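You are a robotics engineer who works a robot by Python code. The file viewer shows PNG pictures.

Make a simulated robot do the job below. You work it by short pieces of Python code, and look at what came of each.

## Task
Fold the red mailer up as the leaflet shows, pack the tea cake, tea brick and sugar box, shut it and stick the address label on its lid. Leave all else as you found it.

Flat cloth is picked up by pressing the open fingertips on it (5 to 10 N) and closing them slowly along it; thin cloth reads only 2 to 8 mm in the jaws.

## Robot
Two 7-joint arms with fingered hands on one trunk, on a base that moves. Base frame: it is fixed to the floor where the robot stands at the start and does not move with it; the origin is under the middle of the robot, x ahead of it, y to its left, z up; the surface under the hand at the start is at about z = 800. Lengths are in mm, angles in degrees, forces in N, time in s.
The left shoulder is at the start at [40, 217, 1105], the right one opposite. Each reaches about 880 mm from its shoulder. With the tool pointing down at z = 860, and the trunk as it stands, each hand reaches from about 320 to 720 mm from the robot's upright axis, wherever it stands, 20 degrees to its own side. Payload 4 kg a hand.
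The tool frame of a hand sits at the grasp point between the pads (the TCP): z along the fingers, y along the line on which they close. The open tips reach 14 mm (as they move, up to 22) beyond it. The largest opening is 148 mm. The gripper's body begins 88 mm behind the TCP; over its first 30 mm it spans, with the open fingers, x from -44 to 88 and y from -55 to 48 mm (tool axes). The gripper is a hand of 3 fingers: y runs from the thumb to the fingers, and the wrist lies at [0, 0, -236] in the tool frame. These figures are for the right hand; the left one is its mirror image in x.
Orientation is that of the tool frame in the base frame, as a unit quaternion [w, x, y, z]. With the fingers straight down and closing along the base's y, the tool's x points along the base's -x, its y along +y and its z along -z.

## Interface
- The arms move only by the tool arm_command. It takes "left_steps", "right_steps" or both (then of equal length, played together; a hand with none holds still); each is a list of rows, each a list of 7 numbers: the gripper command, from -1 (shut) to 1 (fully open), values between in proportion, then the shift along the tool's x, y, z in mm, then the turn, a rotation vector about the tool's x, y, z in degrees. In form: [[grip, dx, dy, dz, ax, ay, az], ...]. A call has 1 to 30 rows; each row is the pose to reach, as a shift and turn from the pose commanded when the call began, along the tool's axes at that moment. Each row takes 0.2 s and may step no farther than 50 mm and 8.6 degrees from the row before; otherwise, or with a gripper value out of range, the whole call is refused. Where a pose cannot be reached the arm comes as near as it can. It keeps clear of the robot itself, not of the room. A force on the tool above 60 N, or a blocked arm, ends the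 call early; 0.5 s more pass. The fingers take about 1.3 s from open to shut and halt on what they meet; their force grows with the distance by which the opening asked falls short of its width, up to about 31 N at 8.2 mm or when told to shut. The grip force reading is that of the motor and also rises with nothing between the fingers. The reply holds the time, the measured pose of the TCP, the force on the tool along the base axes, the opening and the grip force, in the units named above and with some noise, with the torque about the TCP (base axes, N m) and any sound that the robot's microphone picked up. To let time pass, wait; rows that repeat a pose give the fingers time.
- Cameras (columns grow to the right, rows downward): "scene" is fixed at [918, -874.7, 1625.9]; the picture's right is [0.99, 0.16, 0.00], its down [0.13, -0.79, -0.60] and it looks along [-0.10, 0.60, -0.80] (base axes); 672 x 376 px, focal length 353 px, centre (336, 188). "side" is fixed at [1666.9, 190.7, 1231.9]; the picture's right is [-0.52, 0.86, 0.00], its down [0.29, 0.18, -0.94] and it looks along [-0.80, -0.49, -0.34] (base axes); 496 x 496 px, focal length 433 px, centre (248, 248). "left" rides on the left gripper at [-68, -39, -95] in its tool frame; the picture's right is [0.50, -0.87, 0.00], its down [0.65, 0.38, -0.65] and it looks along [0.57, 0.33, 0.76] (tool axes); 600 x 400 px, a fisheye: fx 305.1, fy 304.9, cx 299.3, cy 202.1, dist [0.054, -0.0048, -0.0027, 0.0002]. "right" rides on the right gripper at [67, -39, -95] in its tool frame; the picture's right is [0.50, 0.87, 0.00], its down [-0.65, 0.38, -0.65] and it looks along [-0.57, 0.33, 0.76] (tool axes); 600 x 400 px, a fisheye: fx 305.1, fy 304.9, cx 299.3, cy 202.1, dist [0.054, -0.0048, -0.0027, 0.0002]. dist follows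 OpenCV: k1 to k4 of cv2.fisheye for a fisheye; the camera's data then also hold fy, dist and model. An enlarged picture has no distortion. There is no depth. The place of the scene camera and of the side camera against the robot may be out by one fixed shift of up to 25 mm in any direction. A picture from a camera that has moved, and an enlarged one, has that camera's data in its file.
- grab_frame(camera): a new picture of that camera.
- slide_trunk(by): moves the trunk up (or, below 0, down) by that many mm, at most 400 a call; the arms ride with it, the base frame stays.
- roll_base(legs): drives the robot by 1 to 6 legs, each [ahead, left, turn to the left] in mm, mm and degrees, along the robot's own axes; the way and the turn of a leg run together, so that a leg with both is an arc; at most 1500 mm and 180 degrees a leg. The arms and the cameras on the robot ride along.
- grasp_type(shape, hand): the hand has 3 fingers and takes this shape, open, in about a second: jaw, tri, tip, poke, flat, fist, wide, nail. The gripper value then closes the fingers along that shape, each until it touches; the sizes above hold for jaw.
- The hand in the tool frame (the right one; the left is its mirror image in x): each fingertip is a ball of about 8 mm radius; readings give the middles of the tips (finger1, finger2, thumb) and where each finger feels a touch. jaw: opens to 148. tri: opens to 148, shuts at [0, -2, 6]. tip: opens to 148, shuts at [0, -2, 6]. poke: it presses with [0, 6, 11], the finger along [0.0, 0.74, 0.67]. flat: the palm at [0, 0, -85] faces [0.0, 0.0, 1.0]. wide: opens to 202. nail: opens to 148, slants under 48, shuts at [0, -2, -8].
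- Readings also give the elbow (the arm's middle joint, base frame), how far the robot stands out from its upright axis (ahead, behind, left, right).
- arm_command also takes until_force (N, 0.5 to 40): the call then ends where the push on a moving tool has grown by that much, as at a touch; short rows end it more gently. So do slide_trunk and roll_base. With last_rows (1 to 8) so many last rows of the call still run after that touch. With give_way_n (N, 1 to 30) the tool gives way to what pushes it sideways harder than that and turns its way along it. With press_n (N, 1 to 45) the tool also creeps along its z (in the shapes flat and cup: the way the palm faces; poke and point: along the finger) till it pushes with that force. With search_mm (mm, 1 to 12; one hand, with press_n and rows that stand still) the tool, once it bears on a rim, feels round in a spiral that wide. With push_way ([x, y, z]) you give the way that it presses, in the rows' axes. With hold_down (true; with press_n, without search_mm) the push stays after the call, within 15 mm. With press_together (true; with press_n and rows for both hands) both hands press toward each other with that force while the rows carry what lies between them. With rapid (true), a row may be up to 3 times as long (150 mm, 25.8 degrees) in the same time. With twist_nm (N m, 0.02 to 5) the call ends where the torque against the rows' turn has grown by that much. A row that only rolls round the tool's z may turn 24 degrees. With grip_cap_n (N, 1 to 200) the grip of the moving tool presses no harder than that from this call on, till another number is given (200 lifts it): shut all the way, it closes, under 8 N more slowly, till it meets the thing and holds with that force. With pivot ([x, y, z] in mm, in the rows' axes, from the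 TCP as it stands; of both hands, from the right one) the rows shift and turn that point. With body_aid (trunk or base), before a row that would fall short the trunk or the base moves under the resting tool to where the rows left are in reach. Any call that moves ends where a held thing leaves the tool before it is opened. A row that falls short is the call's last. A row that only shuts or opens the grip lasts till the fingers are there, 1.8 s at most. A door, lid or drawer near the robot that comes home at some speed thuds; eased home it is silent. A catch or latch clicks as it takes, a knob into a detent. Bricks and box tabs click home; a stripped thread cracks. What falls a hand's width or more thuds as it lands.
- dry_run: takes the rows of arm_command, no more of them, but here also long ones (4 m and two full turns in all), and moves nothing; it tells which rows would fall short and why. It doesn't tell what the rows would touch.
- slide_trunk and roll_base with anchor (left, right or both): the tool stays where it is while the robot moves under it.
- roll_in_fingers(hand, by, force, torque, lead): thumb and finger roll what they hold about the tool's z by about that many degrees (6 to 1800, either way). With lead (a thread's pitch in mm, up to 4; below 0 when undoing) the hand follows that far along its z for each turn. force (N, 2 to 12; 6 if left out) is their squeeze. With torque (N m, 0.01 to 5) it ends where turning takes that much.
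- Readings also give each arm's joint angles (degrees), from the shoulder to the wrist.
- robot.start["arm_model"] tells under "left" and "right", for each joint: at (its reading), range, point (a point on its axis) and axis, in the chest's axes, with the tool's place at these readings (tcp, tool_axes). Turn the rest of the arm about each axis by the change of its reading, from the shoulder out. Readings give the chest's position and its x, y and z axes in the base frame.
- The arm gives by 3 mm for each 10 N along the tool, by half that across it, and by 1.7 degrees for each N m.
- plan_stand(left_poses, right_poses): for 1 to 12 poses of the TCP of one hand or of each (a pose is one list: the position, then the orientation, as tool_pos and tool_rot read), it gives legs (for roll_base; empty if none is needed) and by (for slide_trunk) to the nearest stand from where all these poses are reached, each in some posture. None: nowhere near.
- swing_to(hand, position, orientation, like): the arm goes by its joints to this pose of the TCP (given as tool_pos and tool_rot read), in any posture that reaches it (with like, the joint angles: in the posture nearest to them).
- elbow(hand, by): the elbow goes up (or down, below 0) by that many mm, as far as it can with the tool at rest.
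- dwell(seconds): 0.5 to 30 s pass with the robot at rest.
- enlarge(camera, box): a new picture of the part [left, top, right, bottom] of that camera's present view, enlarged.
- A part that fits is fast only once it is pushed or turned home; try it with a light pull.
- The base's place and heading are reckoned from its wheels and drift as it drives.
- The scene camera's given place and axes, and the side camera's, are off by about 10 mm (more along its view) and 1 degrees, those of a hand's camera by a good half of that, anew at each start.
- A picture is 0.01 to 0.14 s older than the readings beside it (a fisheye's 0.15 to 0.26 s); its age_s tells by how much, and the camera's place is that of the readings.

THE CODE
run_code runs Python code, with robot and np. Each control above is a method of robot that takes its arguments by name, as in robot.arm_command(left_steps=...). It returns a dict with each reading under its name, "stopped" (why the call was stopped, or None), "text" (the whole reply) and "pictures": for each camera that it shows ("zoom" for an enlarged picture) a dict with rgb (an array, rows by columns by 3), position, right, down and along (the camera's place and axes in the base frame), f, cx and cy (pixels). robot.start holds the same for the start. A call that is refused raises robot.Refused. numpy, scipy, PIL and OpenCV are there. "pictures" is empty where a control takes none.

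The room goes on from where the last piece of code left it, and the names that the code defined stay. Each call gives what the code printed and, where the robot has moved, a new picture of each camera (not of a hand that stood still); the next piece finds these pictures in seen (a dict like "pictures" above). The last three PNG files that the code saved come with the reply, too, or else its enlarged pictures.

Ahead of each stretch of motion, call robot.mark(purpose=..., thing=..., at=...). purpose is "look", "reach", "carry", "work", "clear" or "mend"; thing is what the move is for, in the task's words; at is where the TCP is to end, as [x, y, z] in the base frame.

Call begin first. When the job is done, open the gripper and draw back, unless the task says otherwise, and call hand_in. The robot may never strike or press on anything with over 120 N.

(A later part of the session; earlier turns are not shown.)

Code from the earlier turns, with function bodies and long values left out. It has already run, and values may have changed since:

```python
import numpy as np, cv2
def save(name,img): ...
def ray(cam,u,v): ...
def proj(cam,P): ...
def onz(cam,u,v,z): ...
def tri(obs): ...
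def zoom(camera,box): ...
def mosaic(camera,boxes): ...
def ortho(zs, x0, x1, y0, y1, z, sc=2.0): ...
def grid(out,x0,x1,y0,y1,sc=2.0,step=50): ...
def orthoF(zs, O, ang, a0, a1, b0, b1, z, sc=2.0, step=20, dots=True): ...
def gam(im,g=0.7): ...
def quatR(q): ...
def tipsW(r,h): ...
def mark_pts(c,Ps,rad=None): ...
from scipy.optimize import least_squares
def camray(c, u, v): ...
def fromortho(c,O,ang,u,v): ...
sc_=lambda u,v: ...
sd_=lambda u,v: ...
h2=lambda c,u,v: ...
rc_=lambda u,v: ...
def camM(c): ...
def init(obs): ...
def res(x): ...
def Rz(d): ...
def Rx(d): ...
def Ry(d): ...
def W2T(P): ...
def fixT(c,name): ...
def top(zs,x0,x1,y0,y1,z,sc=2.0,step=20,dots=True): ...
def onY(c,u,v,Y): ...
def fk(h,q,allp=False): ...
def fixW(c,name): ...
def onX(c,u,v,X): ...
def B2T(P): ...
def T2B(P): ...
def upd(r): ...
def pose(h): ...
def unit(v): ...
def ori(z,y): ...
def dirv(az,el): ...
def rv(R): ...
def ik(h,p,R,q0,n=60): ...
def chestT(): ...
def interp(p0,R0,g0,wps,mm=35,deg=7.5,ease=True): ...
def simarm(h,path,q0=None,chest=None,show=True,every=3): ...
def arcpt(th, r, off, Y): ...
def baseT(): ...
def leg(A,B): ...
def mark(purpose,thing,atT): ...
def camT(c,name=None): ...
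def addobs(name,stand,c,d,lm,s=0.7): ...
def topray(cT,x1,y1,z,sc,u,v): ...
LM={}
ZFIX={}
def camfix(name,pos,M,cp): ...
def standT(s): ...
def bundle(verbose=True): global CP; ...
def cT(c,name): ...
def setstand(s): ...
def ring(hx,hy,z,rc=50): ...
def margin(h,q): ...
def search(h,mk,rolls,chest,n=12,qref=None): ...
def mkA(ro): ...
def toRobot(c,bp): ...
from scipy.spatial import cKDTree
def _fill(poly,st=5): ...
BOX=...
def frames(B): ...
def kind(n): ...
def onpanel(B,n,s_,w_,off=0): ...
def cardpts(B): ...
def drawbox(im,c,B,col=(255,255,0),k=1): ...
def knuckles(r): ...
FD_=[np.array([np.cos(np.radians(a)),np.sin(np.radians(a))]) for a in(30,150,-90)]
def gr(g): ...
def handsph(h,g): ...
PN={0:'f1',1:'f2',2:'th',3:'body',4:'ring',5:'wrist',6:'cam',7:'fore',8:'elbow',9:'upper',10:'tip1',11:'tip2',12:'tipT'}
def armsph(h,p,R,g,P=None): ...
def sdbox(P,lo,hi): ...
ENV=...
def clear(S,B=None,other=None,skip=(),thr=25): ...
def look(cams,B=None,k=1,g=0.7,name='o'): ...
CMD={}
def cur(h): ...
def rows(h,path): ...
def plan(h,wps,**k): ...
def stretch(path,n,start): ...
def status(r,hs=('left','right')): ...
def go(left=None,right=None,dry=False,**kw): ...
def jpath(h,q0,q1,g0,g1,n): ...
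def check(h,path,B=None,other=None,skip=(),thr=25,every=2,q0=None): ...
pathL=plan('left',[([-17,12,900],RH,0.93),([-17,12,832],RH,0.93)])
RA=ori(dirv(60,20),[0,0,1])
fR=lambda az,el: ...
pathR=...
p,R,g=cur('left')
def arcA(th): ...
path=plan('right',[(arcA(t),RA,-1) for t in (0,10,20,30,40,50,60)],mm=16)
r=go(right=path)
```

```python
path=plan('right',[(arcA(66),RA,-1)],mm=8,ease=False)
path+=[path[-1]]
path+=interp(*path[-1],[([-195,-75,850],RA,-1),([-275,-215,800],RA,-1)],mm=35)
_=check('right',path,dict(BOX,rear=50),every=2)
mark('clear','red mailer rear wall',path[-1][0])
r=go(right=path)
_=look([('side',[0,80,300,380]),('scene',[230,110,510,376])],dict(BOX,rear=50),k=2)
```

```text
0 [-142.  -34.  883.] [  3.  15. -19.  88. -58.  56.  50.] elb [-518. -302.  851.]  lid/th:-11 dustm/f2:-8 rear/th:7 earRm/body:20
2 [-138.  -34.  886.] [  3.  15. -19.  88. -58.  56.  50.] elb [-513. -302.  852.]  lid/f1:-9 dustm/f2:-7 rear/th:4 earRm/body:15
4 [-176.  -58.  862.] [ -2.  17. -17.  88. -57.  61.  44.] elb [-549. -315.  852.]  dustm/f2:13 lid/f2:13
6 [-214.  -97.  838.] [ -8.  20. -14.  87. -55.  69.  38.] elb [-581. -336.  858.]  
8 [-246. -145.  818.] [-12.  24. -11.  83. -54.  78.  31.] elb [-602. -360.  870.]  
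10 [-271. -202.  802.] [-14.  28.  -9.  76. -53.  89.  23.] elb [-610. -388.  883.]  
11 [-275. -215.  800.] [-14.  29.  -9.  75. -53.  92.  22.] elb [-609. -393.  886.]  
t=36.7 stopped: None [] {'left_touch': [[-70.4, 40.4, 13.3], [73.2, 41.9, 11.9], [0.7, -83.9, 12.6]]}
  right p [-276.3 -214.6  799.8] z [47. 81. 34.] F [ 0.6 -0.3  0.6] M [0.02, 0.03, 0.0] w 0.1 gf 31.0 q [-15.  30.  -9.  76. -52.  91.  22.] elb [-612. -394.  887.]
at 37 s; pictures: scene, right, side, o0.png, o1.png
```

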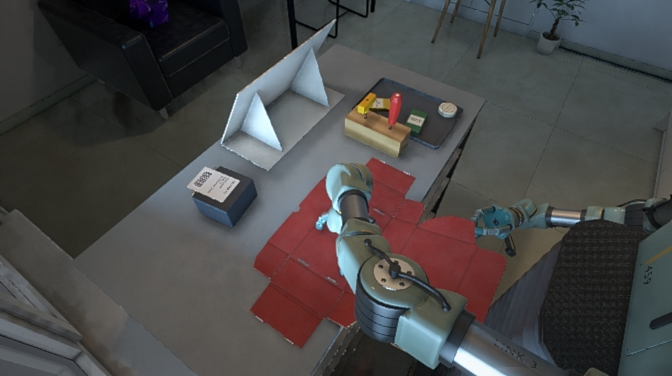

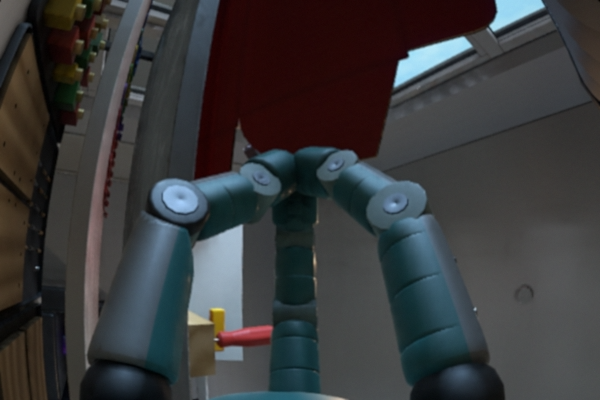

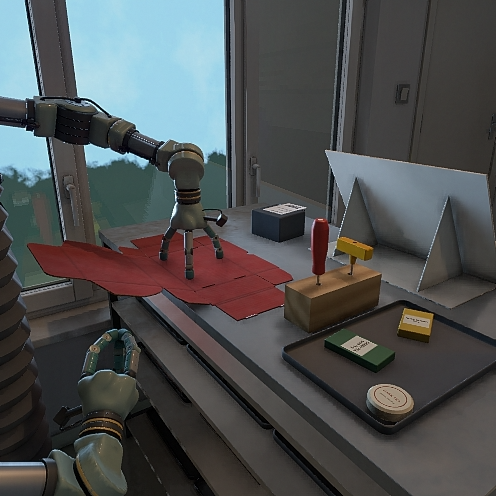

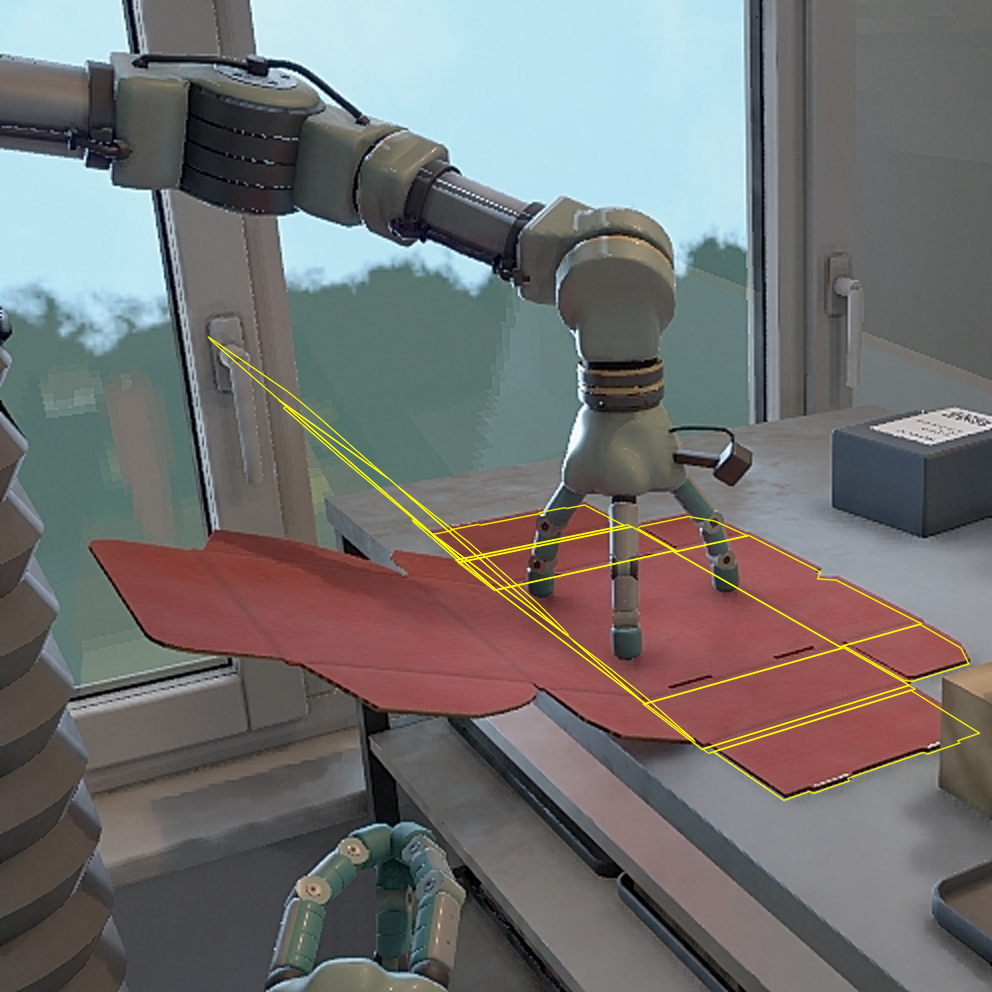

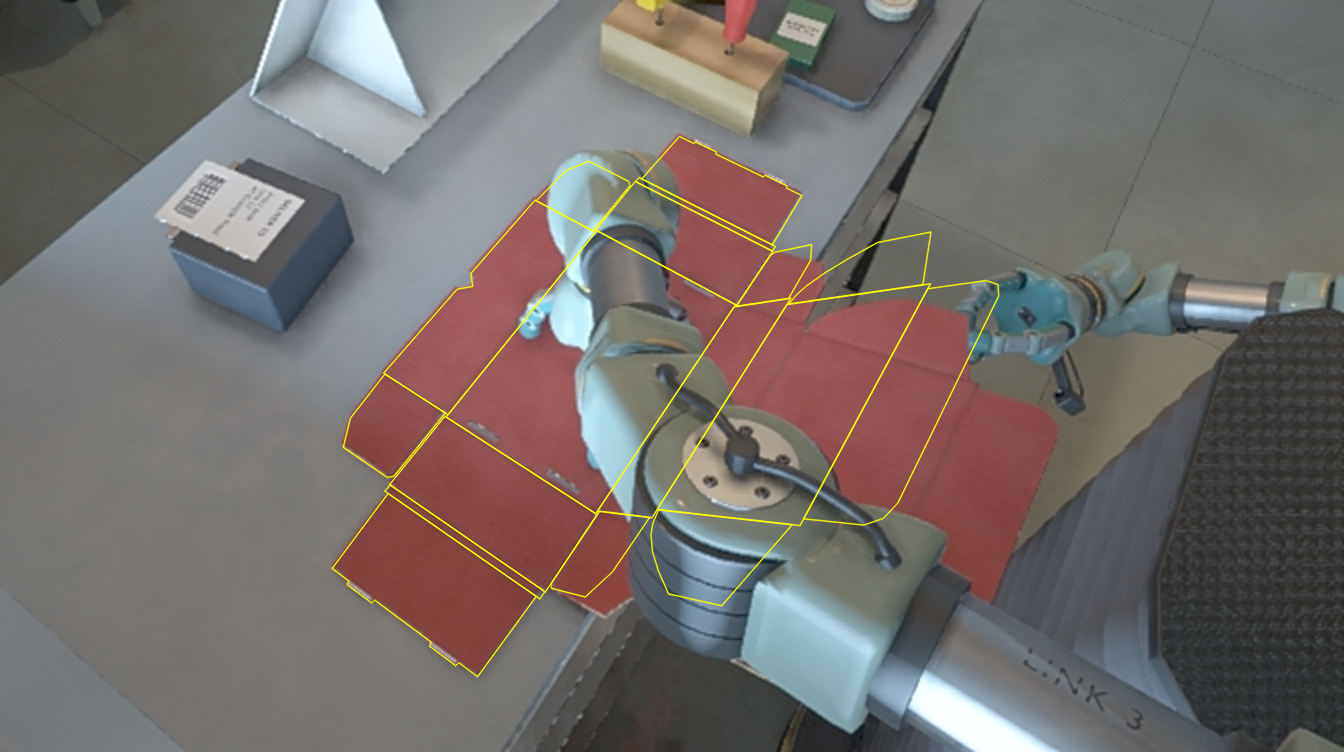

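```python
ZFIX['top']=803.0; bundle(); setstand(2); c=np.mean([LM[n] for n in('sLF','sLR','sRF','sRR')],0);BOX['x'],BOX['y']=c[:2];print(c)
def fitbox(B,free,obs,prior=None):
    """obs: (cam, u, v, panel, s, w[, off])"""
    def f(x):
        b=dict(B,**dict(zip(free,x)));r=[]
        for o in obs:
            P=onpanel(b,o[3],o[4],o[5],o[6] if len(o)>6 else 0);d=ray(o[0],o[1],o[2]);q=P-o[0]['position'];r.append(q-d*(q@d))
        r.append((x-x0)*0.01);return np.concatenate(r)
    x0=np.array([B[k] for k in free],float);s=least_squares(f,x0)
    print(dict(zip(free,s.x.round(1))),'res',np.linalg.norm(s.fun[:3*len(obs)].reshape(-1,3),axis=1));return dict(B,**dict(zip(free,s.x)))
cs=cT(zoom('side',[0,80,300,380]),'side')
B=fitbox(dict(BOX,rear=20),['rear','lid'],[(cs,536/2,686/2,'rear',75,-119),(cs,283/2,660/2,'lid',152,-111),(cs,207/2,545/2,'lid',152,111),(cs,406/2,572/2,'lid',0,111)])
_=look([('side',[10,210,190,340])],B,k=2)
```

```text
[[-13.42   2.86 -17.73  -0.45  -0.25   0.14]
 [-30.31 -15.08 -22.37   0.12   0.01  -0.31]
 [ -0.57  -2.45  11.21  -0.15   0.47   0.67]
 [  2.33  -0.84  -4.24   0.59   0.08  -0.22]] {1: array([-35. ,  17.1,   2.9]), 2: array([-33.9,   6.2,   3. ])} 58.17565724143759
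[('scene', 2, 'tip', np.float64(4.5)), ('side', 0, 'wallR', np.float64(3.8)), ('scene', 2, 'tip', np.float64(2.8)), ('side', 0, 'tip', np.float64(2.5)), ('side', 1, 'tip', np.float64(2.4)), ('scene', 2, 'tip', np.float64(2.0)), ('side', 0, 'tip', np.float64(1.8)), ('scene', 1, 'tip', np.float64(1.8))]
[ -2.1   1.2 803.2]
{'rear': np.float64(22.6), 'lid': np.float64(-2.6)} res [2.7 3.6 7.  3.5]
at 37 s; pictures: o0.png
```

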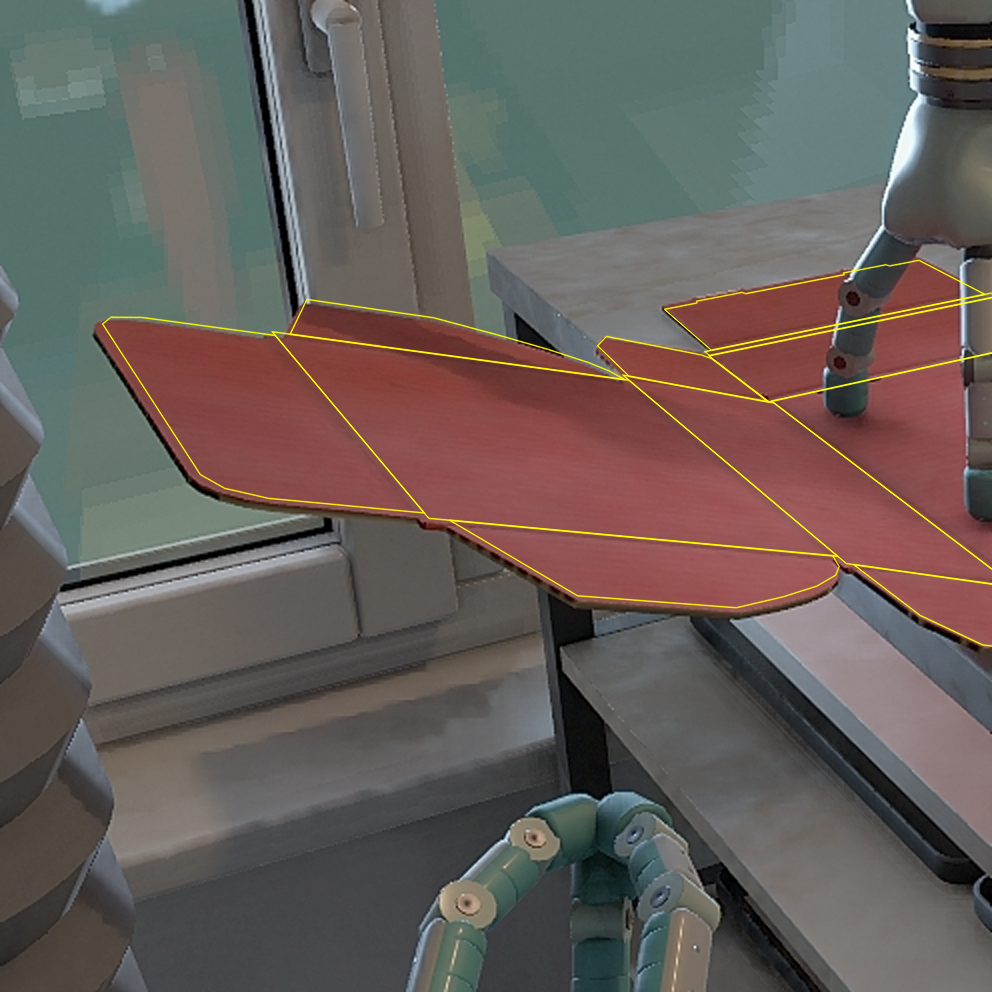

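```python
CMD.clear()
BOX.update(rear=22,lid=-2.6)
pL,RL,_=cur('left'); off=pL-np.array([BOX['x'],BOX['y'],0]); print(off)
def spin(a):
    c=np.array([np.interp(a,[0,30,60,90],[BOX0['x'],-8,-40,-80]),np.interp(a,[0,30,60,90],[BOX0['y'],28,56,72]),0])
    return (c+Rz(a)@off,Rz(a)@RL,0.93),dict(BOX0,x=c[0],y=c[1],yaw=a)
BOX0=dict(BOX)
def boxclear(B,S=None,thr=40):
    o=[]
    for n,Q in cardpts(B).items():
        for e,(lo,hi) in list(ENV.items())+[('column',([-800,-145,0],[baseT()[0]+207,150,1100]))]:
            if e in('table','shelves'):continue
            d=sdbox(Q,lo,hi).min()
            if d<thr:o.append('%s-%s:%.0f'%(n,e,d))
    return ' '.join(o)
pR,RR,_=cur('right');SR=armsph('right',pR,RR,-1,simarm('right',[(pR,RR,-1)],show=False)[0][2])
for a in range(0,91,10): print(a,boxclear(spin(a)[1]),'|',clear(SR,spin(a)[1]))
path=[spin(a)[0] for a in(4,10,17,24,30)]
mark('carry','red mailer',spin(90)[0][0])
r=go(left=path,press_n=8,hold_down=True)
BOX=spin(30)[1]
_=look([('side',[0,150,330,400]),('scene',[230,110,510,376])],BOX,k=2)
```

```text
[-15.7  10.3 815.1]
0 innerm-block:34 | 
10 tuck-column:30 | 
20 tuck-column:29 | 
30 tuck-column:38 | 
40  | 
50  | 
60  | 
70 innerm-disp:24 | 
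80 innerm-disp:37 | 
90 innerp-column:40 | 
t=38.4 stopped: None [] {'left_touch': [[-68.5, 39.6, 13.4], [74.3, 37.3, 13.1], [-0.4, -81.4, 13.2]]}
  left p [-26.1  27.7 817.2] z [  -0.    0. -100.] F [2.4 0.6 7.7] M [0.03, 0.25, -0.26] w 142.0 gf 0.1 q [  81.    6. -105.   61. -115.   86.  -60.] elb [-202.  229. 1139.]
at 38 s; pictures: scene, left, side, o0.png, o1.png
```

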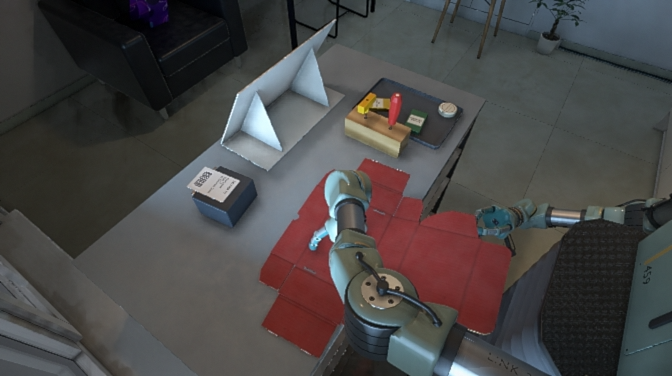

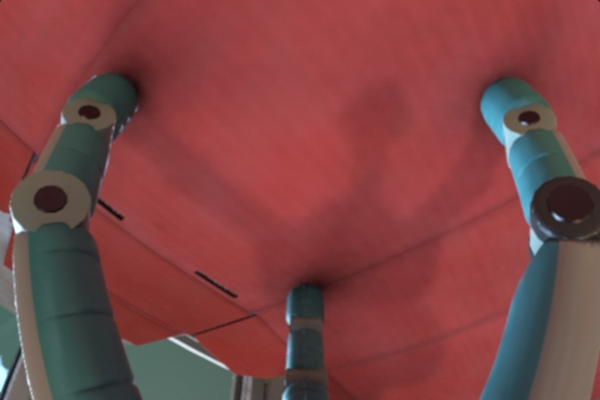

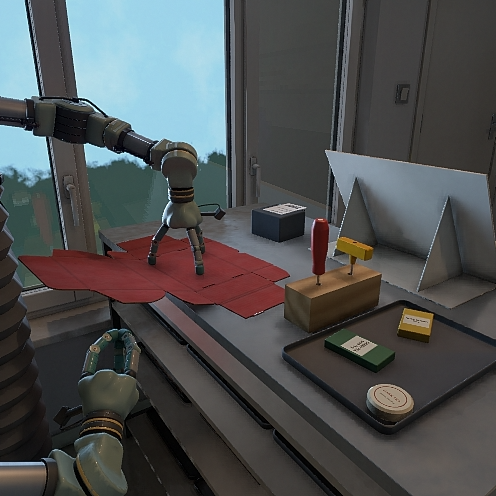

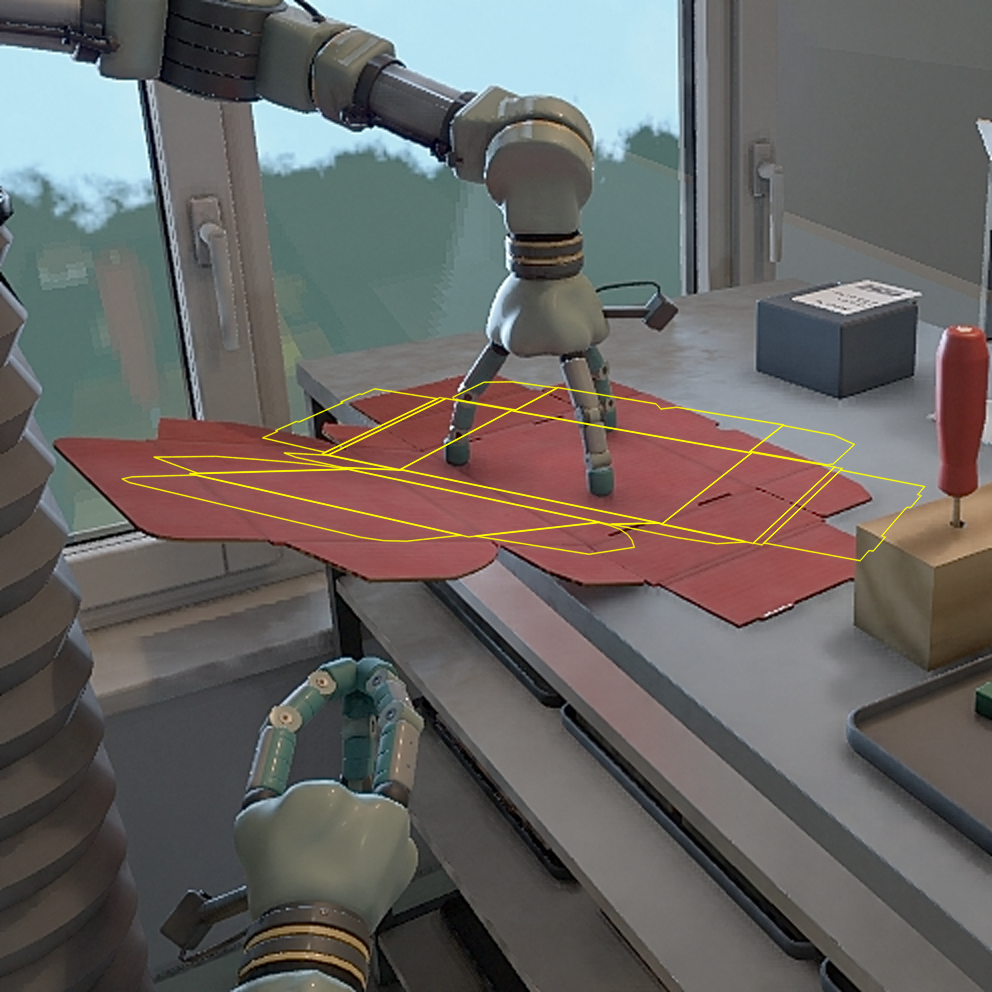

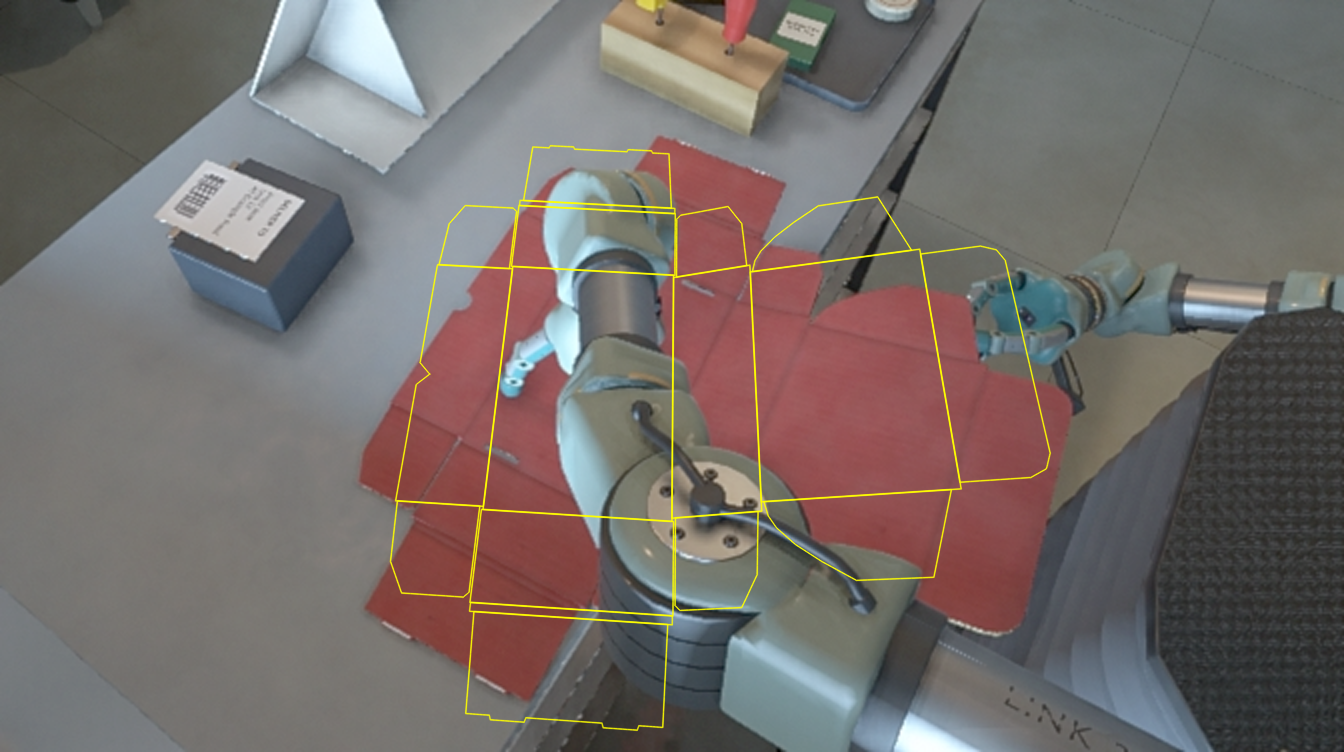

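```python
cs=cT(zoom('side',[0,150,330,400]),'side');cc_=cT(zoom('scene',[230,110,510,376]),'scene')
BOX=fitbox(dict(BOX,yaw=7),['x','y','yaw','rear','lid'],[(cs,744/2,625/2,'innerm',72.5,-72.5),(cs,497/2,545/2,'rear',75,-119),(cs,274/2,541/2,'lid',152,-111),(cs,370/2,577/2,'dustm',65,123),
(cc_,365/2,607/2,'innerp',72.5,72.5),(cc_,527/2,699/2,'innerp',72.5,-72.5),(cc_,786/2,184/2,'innerm',72.5,-72.5),(cc_,657/2,137/2,'innerm',72.5,72.5),(cc_,502/2,454/2,'base',41.5,115.7),(cc_,698/2,289/2,'base',-41.5,-115.7)])
print(boxclear(BOX))
pR,RR=pose('right')
def onplane(c,u,v,p,n): d=ray(c,u,v);return c['position']+d*((p-c['position'])@n)/(d@n)
for fi,lst in((2,[(320,684),(287,717)]),(1,[(396,681),(408,715)])):
    d=RR@np.array([*FD_[fi],0]);n=np.cross(RR[:,2],d);n*=np.sign(n@(cs['position']-pR))
    for u,v in lst: q=onplane(cs,u/2,v/2,pR+n*11,n)-pR;print(fi,q@d,q@RR[:,2])
z=zoom('side',[65,310,165,410]);ct=cT(z,'side');im=cv2.resize(gam(z['rgb']),None,fx=2,fy=2,interpolation=cv2.INTER_CUBIC)
for s in armsph('right',pR,RR,-1):
    u,v=proj(ct,s[:3])*2;cv2.circle(im,(int(u),int(v)),int(2*s[3]*ct['f']/((s[:3]-ct['position'])@ct['along'])),(255,255,0),1)
save('o1.png',im)
_=look([('scene',[230,110,510,376])],BOX,k=2)
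```

```text
{'x': np.float64(-14.3), 'y': np.float64(4.5), 'yaw': np.float64(6.4), 'rear': np.float64(18.6), 'lid': np.float64(-0.8)} res [3.5 1.8 1.2 0.7 0.5 1.1 0.8 1.3 0.7 1. ]
tuck-column:19
2 -109.05155447465376 -79.12521852563223
2 -144.69025129391315 -124.94945296119754
1 37.80450647533446 -14.4772714327958
1 50.156776804114024 -42.71790541552134
at 38 s; pictures: o1.png, o0.png
```

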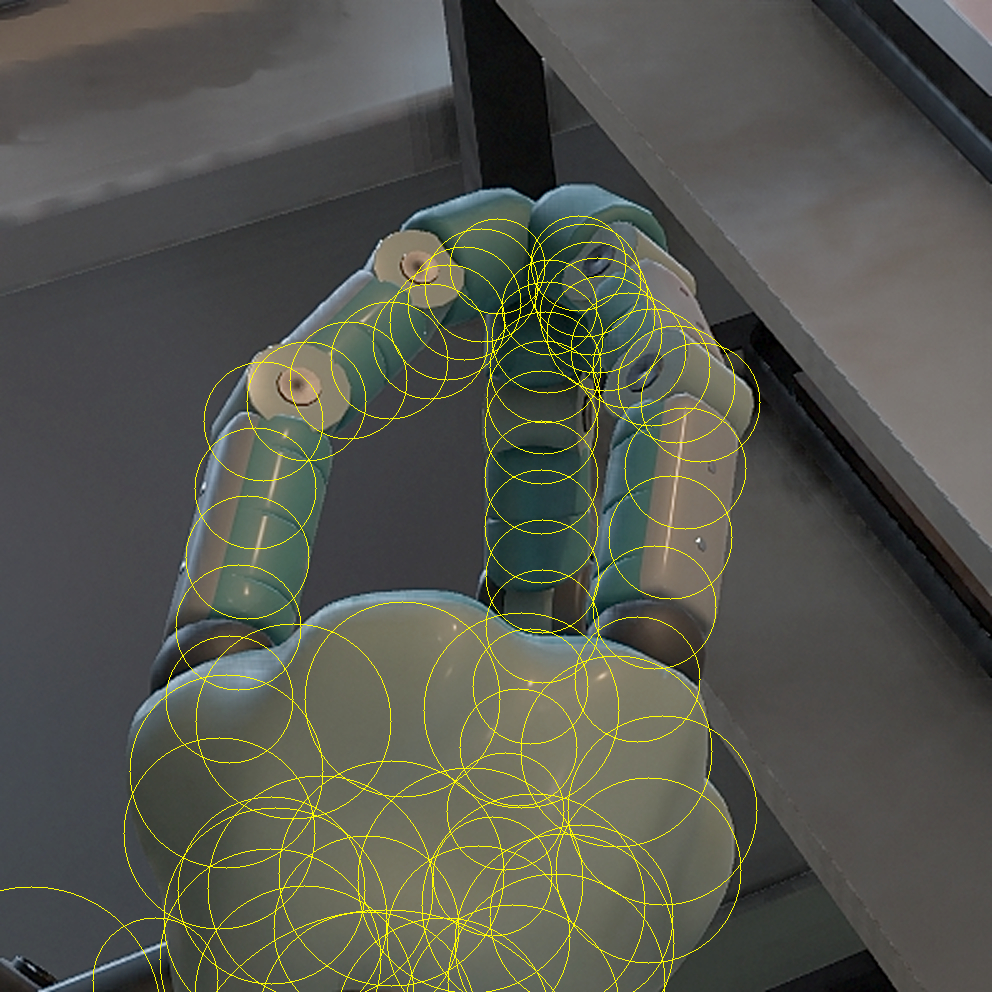

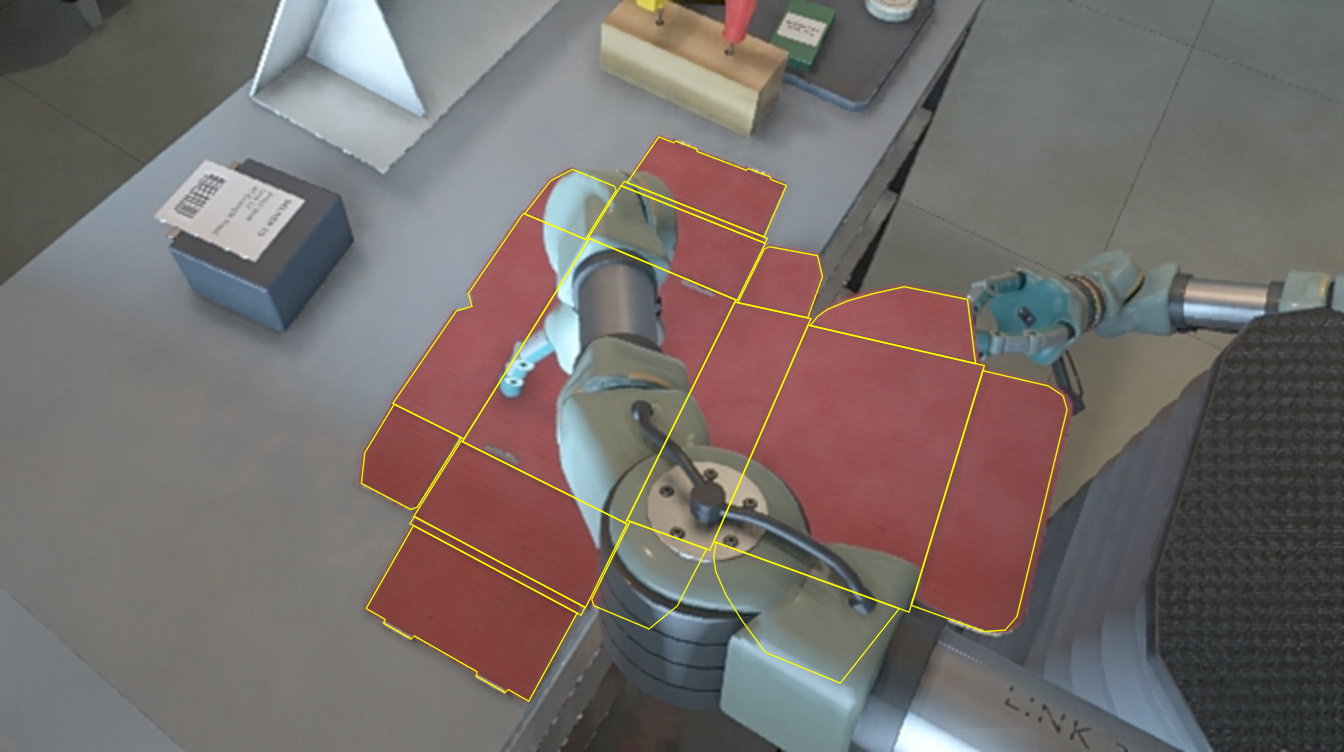

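```python
def knuckles(r):
    b=np.array([36.,-88]);tip=np.array([r,6.]);a3=np.radians(np.interp(r,[8,40,82,109],[-58,-25,14,40]));j2=tip-21*np.array([np.sin(a3),np.cos(a3)])
    d=j2-b;L=min(np.linalg.norm(d),85.9);a=np.arccos((52**2+L*L-34**2)/(2*52*L));t=np.arctan2(d[0],d[1])+a
    return [b,b+52*np.array([np.sin(t),np.cos(t)]),j2,tip]
print(knuckles(8))
def fO(az,el,roll=0): return ori(dirv(az,el),dirv(az,el+90))@Rz(roll)
def settle(h,R,g,xy,z):
    """TCP so that the hand's lowest point is at (xy,z)"""
    S=armsph(h,np.zeros(3),R,g);i=(S[:,2]-S[:,3]).argmin()
    return np.array([xy[0],xy[1],z])-(S[i,:3]-[0,0,S[i,3]]),PN[int(S[i,4])]
def mind(S,B,names=None):
    Q=np.vstack([q for n,q in cardpts(B).items() if names is None or n in names]);return (cKDTree(Q).query(S[:,:3])[0]-S[:,3]-1.5).min()
cp,cR=chestT();out=[]
for dz in(0,-80):
 for bx in(10,25,40):
  for by in(80,100):
   for az in(-115,-100,-85):
    for el in(-35,-45):
     for ro in(0,180,60,-60,120,-120):
      R=fO(az+6,el,ro);xy=onpanel(BOX,'base',bx,by)[:2];p,part=settle('left',R,-1,xy,803)
      w=p-236*R[:,2];dist=np.linalg.norm(w-(cp+[0,0,dz]+cR@[35,217,0]))
      if dist>632: continue
      S=armsph('left',p,R,-1)
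      out.append((min(mind(S,dict(BOX,rear=a),('rear','lid','dustp','earRp','tuck')) for a in(138,)),dz,bx,by,az,el,ro,part,round(dist)))
for o in sorted(out,reverse=True)[:25]:print(o)
```

```text
[array([ 36., -88.]), array([ 39.8, -36.1]), array([25.8, -5.1]), array([8., 6.])]
(np.float64(-10.711796586101176), -80, 25, 100, -100, -35, -60, 'th', 629)
(np.float64(-10.947575855115932), 0, 10, 100, -85, -45, 60, 'f2', 576)
(np.float64(-10.947575855115932), -80, 10, 100, -85, -45, 60, 'f2', 551)
(np.float64(-10.947575855115947), 0, 10, 100, -85, -45, -60, 'th', 576)
(np.float64(-10.947575855115947), -80, 10, 100, -85, -45, -60, 'th', 551)
(np.float64(-10.983217587881505), -80, 25, 80, -100, -35, -60, 'th', 629)
(np.float64(-11.020474781339502), 0, 10, 100, -100, -35, 180, 'f2', 600)
(np.float64(-11.020474781339502), -80, 10, 100, -100, -35, 180, 'f2', 572)
(np.float64(-11.046524045371628), 0, 25, 100, -85, -45, 180, 'f2', 570)
(np.float64(-11.046524045371628), -80, 25, 100, -85, -45, 180, 'f2', 545)
(np.float64(-11.869965907783818), 0, 25, 100, -85, -35, 180, 'f2', 571)
(np.float64(-11.869965907783818), -80, 25, 100, -85, -35, 180, 'f2', 541)
(np.float64(-12.293438331969597), 0, 40, 100, -85, -35, -60, 'th', 625)
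(np.float64(-12.293438331969597), -80, 40, 100, -85, -35, -60, 'th', 598)
(np.float64(-12.613536612770208), 0, 10, 100, -85, -45, -120, 'f1', 565)
(np.float64(-12.613536612770208), -80, 10, 100, -85, -45, -120, 'f1', 541)
(np.float64(-12.613536612770226), 0, 10, 100, -85, -45, 0, 'th', 565)
(np.float64(-12.613536612770226), -80, 10, 100, -85, -45, 0, 'th', 541)
(np.float64(-12.613536612770229), 0, 10, 100, -85, -45, 120, 'f2', 565)
(np.float64(-12.613536612770229), -80, 10, 100, -85, -45, 120, 'f2', 541)
(np.float64(-13.524977199656135), 0, 40, 100, -100, -35, 180, 'f2', 628)
(np.float64(-13.524977199656135), -80, 40, 100, -100, -35, 180, 'f2', 601)
(np.float64(-13.607310013571057), 0, 10, 100, -100, -45, 60, 'f2', 616)
(np.float64(-13.607310013571057), -80, 10, 100, -100, -45, 60, 'f2', 593)
(np.float64(-13.620349190090263), 0, 40, 80, -85, -35, -60, 'th', 625)
at 38 s; pictures: none, as the robot has not moved
```

```python
TREES={a:cKDTree(np.vstack([q for n,q in cardpts(dict(BOX,rear=a)).items() if n in('rear','lid','dustp','earRp','tuck')])) for a in range(90,156,3)}
def maxang(S):
    for a,t in TREES.items():
        if (t.query(S[:,:3])[0]-S[:,3]-1.5).min()<0: return a
    return 156
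out=[]
for dz in(-80,):
 for bx in(10,25,40,55):
  for by in(90,108):
   for az in(-130,-115,-105,-95,-85):
    for el in(-20,-27,-35):
     for ro in(0,180,60,-60,120,-120):
      R=fO(az+6,el,ro);xy=onpanel(BOX,'base',bx,by)[:2];p,part=settle('left',R,-1,xy,803)
      if part in('body','cam'):continue
      w=p-236*R[:,2];dist=np.linalg.norm(w-(cp+[0,0,dz]+cR@[35,217,0]))
      S=armsph('left',p,R,-1)
      out.append((maxang(S),round(dist),bx,by,az,el,ro,part))
for lim in(600,632,680,760):
    print(lim);[print('  ',o) for o in sorted([o for o in out if o[1]<=lim],key=lambda o:(-o[0],o[1]))[:6]]
```

```text
600
   (135, 586, 10, 108, -85, -20, -60, 'th')
   (135, 586, 55, 108, -85, -20, 180, 'f2')
   (132, 573, 40, 108, -85, -20, 180, 'f2')
   (132, 593, 25, 108, -95, -20, 180, 'f2')
   (132, 594, 55, 90, -85, -27, 120, 'f2')
   (132, 595, 55, 108, -85, -27, 120, 'f2')
632
   (138, 620, 10, 108, -95, -20, -60, 'th')
   (138, 621, 55, 108, -95, -20, 180, 'f2')
   (135, 586, 10, 108, -85, -20, -60, 'th')
   (135, 586, 55, 108, -85, -20, 180, 'f2')
   (135, 603, 55, 90, -85, -20, 120, 'f2')
   (135, 603, 55, 108, -85, -20, 120, 'f2')
680
   (144, 667, 25, 108, -105, -20, -60, 'th')
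   (141, 634, 25, 108, -95, -20, -60, 'th')
   (141, 656, 55, 108, -105, -20, 180, 'f2')
   (141, 675, 40, 108, -115, -20, 180, 'f2')
   (141, 675, 55, 90, -115, -27, 180, 'f2')
   (141, 676, 55, 108, -115, -27, 180, 'f2')
760
   (147, 689, 55, 108, -115, -20, 180, 'f2')
   (147, 735, 55, 90, -130, -20, 180, 'f2')
   (147, 735, 55, 108, -130, -20, 180, 'f2')
   (144, 667, 25, 108, -105, -20, -60, 'th')
   (144, 688, 55, 90, -115, -20, 180, 'f2')
   (144, 698, 25, 108, -115, -20, -60, 'th')
at 38 s; pictures: none, as the robot has not moved
```

```python
def touchpose(h,R,g,B,panel,s_,w_,side=-1,gap=0):
    """TCP over (s_,w_) so that the hand just touches the panel's plane from outside (side=-1) or inside (+1)"""
    o,s,w,n=frames(B)[panel];S=armsph(h,np.zeros(3),R,g);S=S[S[:,4]!=6];m=-side*n
    ext=(S[:,:3]@m+S[:,3]);i=ext.argmax();c=S[i,:3]+m*S[i,3]
    return o+s*s_+w*w_+side*n*(1.5+gap)-c,PN[int(S[i,4])]
RLh=fO(-80,-22,180)
pLh,part=settle('left',RLh,-1,[0,0],803);pLh[:2]=onpanel(BOX,'base',22,88)[:2];print(pLh,part)
pL,RL,_=cur('left')
pathL=plan('left',[(pL+[0,8,28],RL,0.8),([-8,75,865],fO(-85,-55,180),-0.5),(pLh+[0,0,12],RLh,-1)])
oL=check('left',pathL,BOX,thr=20)
SL=armsph('left',pLh,RLh,-1,oL[-1][2]);print(clear(SL,BOX));TREES={a:cKDTree(np.vstack([q for n,q in cardpts(dict(BOX,rear=a)).items() if n in('rear','lid','dustp','earRp','tuck')])) for a in range(90,156,3)};print(maxang(SL))
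def foldR(th):
    R=fO(np.interp(th,[20,70,100,135],[62,55,50,48]),np.interp(th,[20,70,100,135],[15,3,-17,-40]))
    p,part=touchpose('right',R,-1,dict(BOX,rear=th),'rear',np.interp(th,[20,60,100],[110,90,62]),-5);return p,R,-1
p0,R0,_=foldR(19)
pathR=plan('right',[(p0+[-25,-70,-25],R0,-1),(p0+[0,0,-12],R0,-1)])
oR=check('right',pathR,BOX)
ths=list(range(20,136,8))+[135]
_=check('right',[foldR(t) for t in ths],[dict(BOX,rear=t) for t in ths],SL,q0=oR[-1][0],every=1)
```

```text
[ -2.2  94.4 823. ] f2
0 [-26.  33. 839.] [  83.    7. -105.   61. -114.   87.  -62.] elb [-205.  232. 1154.]  
2 [-22.  50. 856.] [  82.   17.  -98.   68. -110.   81.  -62.] elb [-213.  292. 1148.]  
4 [-13.  66. 864.] [  76.   24.  -89.   70. -103.   74.  -67.] elb [-232.  340. 1124.]  
6 [ -7.  77. 865.] [ 69.  29. -80.  69. -94.  69. -76.] elb [-255.  371. 1092.]  
8 [ -4.  87. 856.] [ 61.  32. -71.  65. -83.  65. -89.] elb [-279.  385. 1053.]  
10 [ -2.  93. 839.] [  52.   30.  -62.   55.  -71.   68. -108.] elb [-298.  375. 1012.]  base/f1:16 table/f1:19
11 [ -2.  94. 835.] [  51.   29.  -60.   53.  -69.   69. -112.] elb [-301.  370. 1005.]  base/f2:12 table/f1:15 sidep/f2:15
base/f2:0 table/f1:3 sidep/f2:4 stripp/body:11 innerp/body:13 front/f2:20 earFp/f2:21
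126
0 [-274. -196.  796.] [-13.  28. -10.  76. -53.  89.  23.] elb [-611. -385.  881.]  
2 [-258. -134.  791.] [-11.  24. -13.  80. -55.  78.  29.] elb [-603. -358.  867.]  
4 [-240.  -74.  790.] [ -9.  19. -17.  83. -58.  69.  34.] elb [-590. -330.  856.]  
6 [-219.  -15.  800.] [ -6.  14. -21.  84. -61.  62.  39.] elb [-572. -295.  846.]  lid/f2:15
7 [-214.   -3.  803.] [ -5.  13. -21.  84. -61.  60.  40.] elb [-568. -288.  844.]  lid/f2:10
0 [-214.   -3.  817.] [ -5.  14. -21.  87. -62.  57.  43.] elb [-571. -293.  845.]  lid/f2:-0
1 [-206.   -2.  830.] [ -5.  15. -22.  92. -63.  51.  49.] elb [-570. -299.  847.]  lid/f2:-0 rear/f2:22
2 [-196.   -1.  840.] [ -5.  16. -23.  95. -65.  46.  56.] elb [-566. -306.  848.]  lid/f2:-0 rear/f2:18
3 [-185.   -0.  849.] [ -3.  17. -24.  98. -67.  40.  62.] elb [-558. -313.  850.]  lid/f2:-0 rear/f2:14
4 [-173.    1.  856.] [ -1.  19. -26. 100. -69.  35.  69.] elb [-548. -321.  853.]  lid/f2:-0 rear/f2:11
5 [-161.    2.  861.] [  1.  20. -29. 102. -72.  29.  77.] elb [-534. -329.  856.]  lid/f2:-0 rear/f2:7
6 [-148.    4.  863.] [  3.  22. -32. 102. -75.  24.  84.] elb [-519. -338.  861.]  lid/f2:-0 rear/f2:3
7 [-137.    5.  862.] [ 10.  28. -43. 104. -84.  12. 106.] elb [-484. -372.  882.]  lid/f2:0 rear/f2:1
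8 [-126.    5.  860.] [  10.   26.  -39.  107. -122.   20.  139.] elb [-483. -360.  877.]  rear/f2:0 lid/f2:0 table/th:25
9 [-116.    6.  856.] [   9.   22.  -34.  108. -137.   32.  145.] elb [-484. -339.  868.]  rear/f2:0 lid/f2:2 table/th:20
10 [-108.    6.  851.] [  10.   20.  -32.  110. -147.   42.  149.] elb [-477. -325.  865.]  rear/f2:0 lid/f2:6 table/th:16 base/th:24
11 [-100.    6.  850.] [  13.   19.  -32.  110. -155.   51.  152.] elb [-460. -320.  868.]  rear/f2:0 lid/f2:6 table/th:18 base/th:21
12 [-87.  -5. 858.] [  18.   20.  -33.  111. -158.   61.  154.] elb [-434. -325.  879.]  rear/f2:0 lid/f2:0
13 [-79.  -4. 856.] [  22.   20.  -35.  110. -162.   68.  156.] elb [-410. -322.  889.]  rear/f2:0 lid/f2:1 base/th:24
14 [-71.  -3. 852.] [  30.   23.  -43.  108. -163.   71.  164.] elb [-376. -338.  915.]  rear/f2:0 lid/f2:3 base/th:22
15 [-68.  -3. 851.] [  32.   23.  -46.  107. -164.   72.  166.] elb [-365. -340.  923.]  rear/f2:0 lid/f2:3 base/th:21 table/th:24
at 38 s; pictures: none, as the robot has not moved
```

```python
qR0=oR[-1][0]
for azs,els in(([62,55,50,48],[15,8,3,0]),([62,70,72,72],[15,8,0,-15]),([62,70,78,80],[15,8,-8,-30]),([62,62,62,62],[15,15,10,5]),([62,50,35,25],[15,15,5,-10])):
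  for wv in(-5,-40):
    def foldR(th):
        R=fO(np.interp(th,[20,70,100,135],azs),np.interp(th,[20,70,100,135],els))
        p,part=touchpose('right',R,-1,dict(BOX,rear=th),'rear',np.interp(th,[20,60,100],[110,90,66]),wv);return p,R,-1
    o=simarm('right',[foldR(t) for t in ths],qR0,show=False);Q=np.array([a[0] for a in o])
    print(azs,els,wv,'q5',Q[::3,4].round(),'q6',Q[::3,5].round(),'q7',Q[::3,6].round(),max(a[1] for a in o).round())
for bx,by,az,el in((40,95,-82,-20),(45,95,-86,-20),(50,100,-84,-20),(35,100,-90,-20)):
    RLh=fO(az,el,180);pLh,part=settle('left',RLh,-1,[0,0],803);pLh[:2]=onpanel(BOX,'base',bx,by)[:2]
    o=simarm('left',[(pLh,RLh,-1)],oL[-1][0],show=False);SL=armsph('left',pLh,RLh,-1,o[0][2]);print(bx,by,az,maxang(SL),o[0][0].round(),o[0][1].round(),clear(SL,BOX,thr=12))
```

```text
[62, 55, 50, 48] [15, 8, 3, 0] -5 q5 [-62. -65. -69. -74. -81. -82.] q6 [57. 44. 33. 23.  8.  6.] q7 [ 43.  57.  70.  81. 109. 112.] 0.0
[62, 55, 50, 48] [15, 8, 3, 0] -40 q5 [-60. -63. -66. -70. -76. -77.] q6 [61. 47. 37. 27. 16. 15.] q7 [ 42.  56.  68.  78.  99. 101.] 0.0
[62, 70, 72, 72] [15, 8, 0, -15] -5 q5 [-62. -65. -67. -71. -78. -88.] q6 [57. 51. 51. 50. 46. 45.] q7 [ 43.  57.  66.  73.  87. 104.] 0.0
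[62, 70, 72, 72] [15, 8, 0, -15] -40 q5 [-60. -63. -65. -69. -76. -85.] q6 [61. 55. 55. 54. 50. 49.] q7 [42. 56. 63. 70. 83. 99.] 0.0
[62, 70, 78, 80] [15, 8, -8, -30] -5 q5 [-62. -65. -67. -77. -87. -98.] q6 [57. 51. 51. 48. 50. 56.] q7 [ 43.  57.  66.  82.  98. 113.] 0.0
[62, 70, 78, 80] [15, 8, -8, -30] -40 q5 [-60. -63. -65. -75. -84. -96.] q6 [61. 55. 55. 52. 55. 59.] q7 [ 42.  56.  63.  78.  93. 107.] 0.0
[62, 62, 62, 62] [15, 15, 10, 5] -5 q5 [-62. -63. -63. -65. -68. -69.] q6 [57. 52. 51. 48. 43. 43.] q7 [43. 51. 55. 60. 73. 74.] 0.0
[62, 62, 62, 62] [15, 15, 10, 5] -40 q5 [-60. -61. -61. -63. -66. -67.] q6 [61. 56. 54. 52. 47. 47.] q7 [42. 51. 54. 59. 71. 72.] 0.0
[62, 50, 35, 25] [15, 15, 5, -10] -5 q5 [-62. -63. -64. -70. -38. -16.] q6 [ 57.  47.  40.  15. -31. -49.] q7 [43. 51. 54. 73. 82. 76.] 0.0
[62, 50, 35, 25] [15, 15, 5, -10] -40 q5 [-60. -61. -61. -67. -40. -16.] q6 [ 61.  50.  42.  18. -29. -46.] q7 [42. 50. 54. 72. 86. 79.] 0.0
40 95 -82 135 [  55.   21.  -61.   30.  -68.   83. -130.] 0.0 base/f1:0 sidep/f2:2 table/f1:3 front/f2:6 earFp/f2:6 stripp/body:8 innerp/body:8
45 95 -86 138 [  60.   14.  -64.   11.  -71.   97. -143.] 6.0 base/f2:0 sidep/f1:2 front/f2:3 table/f1:3 earFp/f2:4 stripp/body:8 innerp/body:8
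50 100 -84 138 [  60.   14.  -64.   11.  -70.   96. -142.] 4.0 base/f2:0 front/f2:1 sidep/f1:2 earFp/f2:2 table/f1:3 innerp/body:8 stripp/body:8
35 100 -90 138 [  60.   15.  -66.   12.  -72.  100. -145.] 9.0 base/f2:0 sidep/f1:1 table/f1:3 earFp/f2:6 front/f2:7 stripp/body:8 innerp/body:8
at 38 s; pictures: none, as the robot has not moved
```

```python
RLh=fO(-82,-21,180);pLh,part=settle('left',RLh,-1,[0,0],803);pLh[:2]=onpanel(BOX,'base',36,94)[:2]
pathL=plan('left',[(pL+[0,8,28],RL,0.8),([-4,75,865],fO(-86,-55,180),-0.5),(pLh+[0,0,12],RLh,-1)])
oL=check('left',pathL,BOX,thr=20,every=3);SL=armsph('left',pLh,RLh,-1,oL[-1][2]);print(maxang(SL))
def foldR(th):
    R=fO(np.interp(th,[20,70,100,135],[62,70,72,72]),np.interp(th,[20,70,100,135],[15,8,0,-15]))
    p,part=touchpose('right',R,-1,dict(BOX,rear=th),'rear',np.interp(th,[20,60,100],[110,90,66]),-5);return p,R,-1
_=check('right',[foldR(t) for t in ths],[dict(BOX,rear=t) for t in ths],SL,q0=qR0,every=3)
r=go(left=pathL,right=pathR,dry=True)
if 'every row' in r['text']:
    mark('reach','red mailer',pLh)
    r=go(left=pathL,right=pathR)
    _=look([('side',[0,150,330,400])],BOX,k=2)
```

```text
0 [-26.  33. 839.] [  83.    7. -105.   61. -114.   88.  -62.] elb [-205.  232. 1154.]  
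3 [-17.  58. 861.] [  79.   21.  -93.   69. -107.   78.  -65.] elb [-222.  318. 1137.]  
6 [ -2.  78. 865.] [ 69.  29. -80.  66. -92.  70. -80.] elb [-252.  365. 1092.]  
9 [  7.  95. 849.] [  58.   29.  -66.   53.  -75.   71. -106.] elb [-279.  368. 1036.]  
11 [ 11. 102. 835.] [  54.   25.  -61.   40.  -68.   78. -122.] elb [-281.  346. 1015.]  base/f2:12 sidep/f2:14 table/f2:15 front/f2:18 earFp/f2:19
135
0 [-214.   -3.  817.] [ -5.  14. -21.  87. -62.  57.  43.] elb [-571. -293.  845.]  lid/f2:-0
3 [-187.   -2.  850.] [  1.  18. -25.  92. -65.  51.  57.] elb [-534. -319.  853.]  lid/f2:-0 rear/f2:14
6 [-152.    0.  864.] [  9.  21. -29.  90. -67.  51.  66.] elb [-486. -333.  866.]  lid/f2:-0 rear/f2:4
9 [-120.    2.  860.] [ 16.  23. -33.  87. -71.  50.  73.] elb [-444. -343.  882.]  rear/f2:0 lid/f2:1 table/th:11
12 [-93.   3. 852.] [ 24.  26. -40.  86. -78.  46.  87.] elb [-407. -358.  905.]  rear/f2:0 lid/f2:3 table/th:7 base/th:11 earRm/body:24
15 [-50.   6. 880.] [ 36.  28. -48.  85. -88.  45. 104.] elb [-352. -366.  946.]  rear/th:0 lid/th:3
every row is in reach
left fingertips at the last pose, as now bent (base frame): [[703.0, -482.0, 791.0], [831.0, -524.0, 792.0], [782.0, -464.0, 902.0]]
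right fingertips at the last pose, as now bent (base frame): [[1015.0, -510.0, 809.0], [1009.0, -502.0, 809.0], [1011.0, -506.0, 800.0]]
t=39.4 stopped: stopped in row 3 (left hand): the held thing left the tool; the commanded pose is now the measured one [] {}
  left p [-27.9  37.6 835.5] z [  -1.   -2. -100.] F [-0.4 -1.1  0.3] M [0.02, 0.01, -0.02] w 100.2 gf 24.0 q [  83.   10. -104.   65. -114.   86.  -59.] elb [-205.  246. 1154.]
  right p [-274.6 -199.6  797.4] z [47. 82. 34.] F [0.9 0.5 0.1] M [-0.0, 0.02, 0.01] w 0.1 gf 30.5 q [-14.  28.  -9.  77. -54.  89.  23.] elb [-614. -383.  882.]
at 39 s; pictures: scene, right, left, side, o0.png
```

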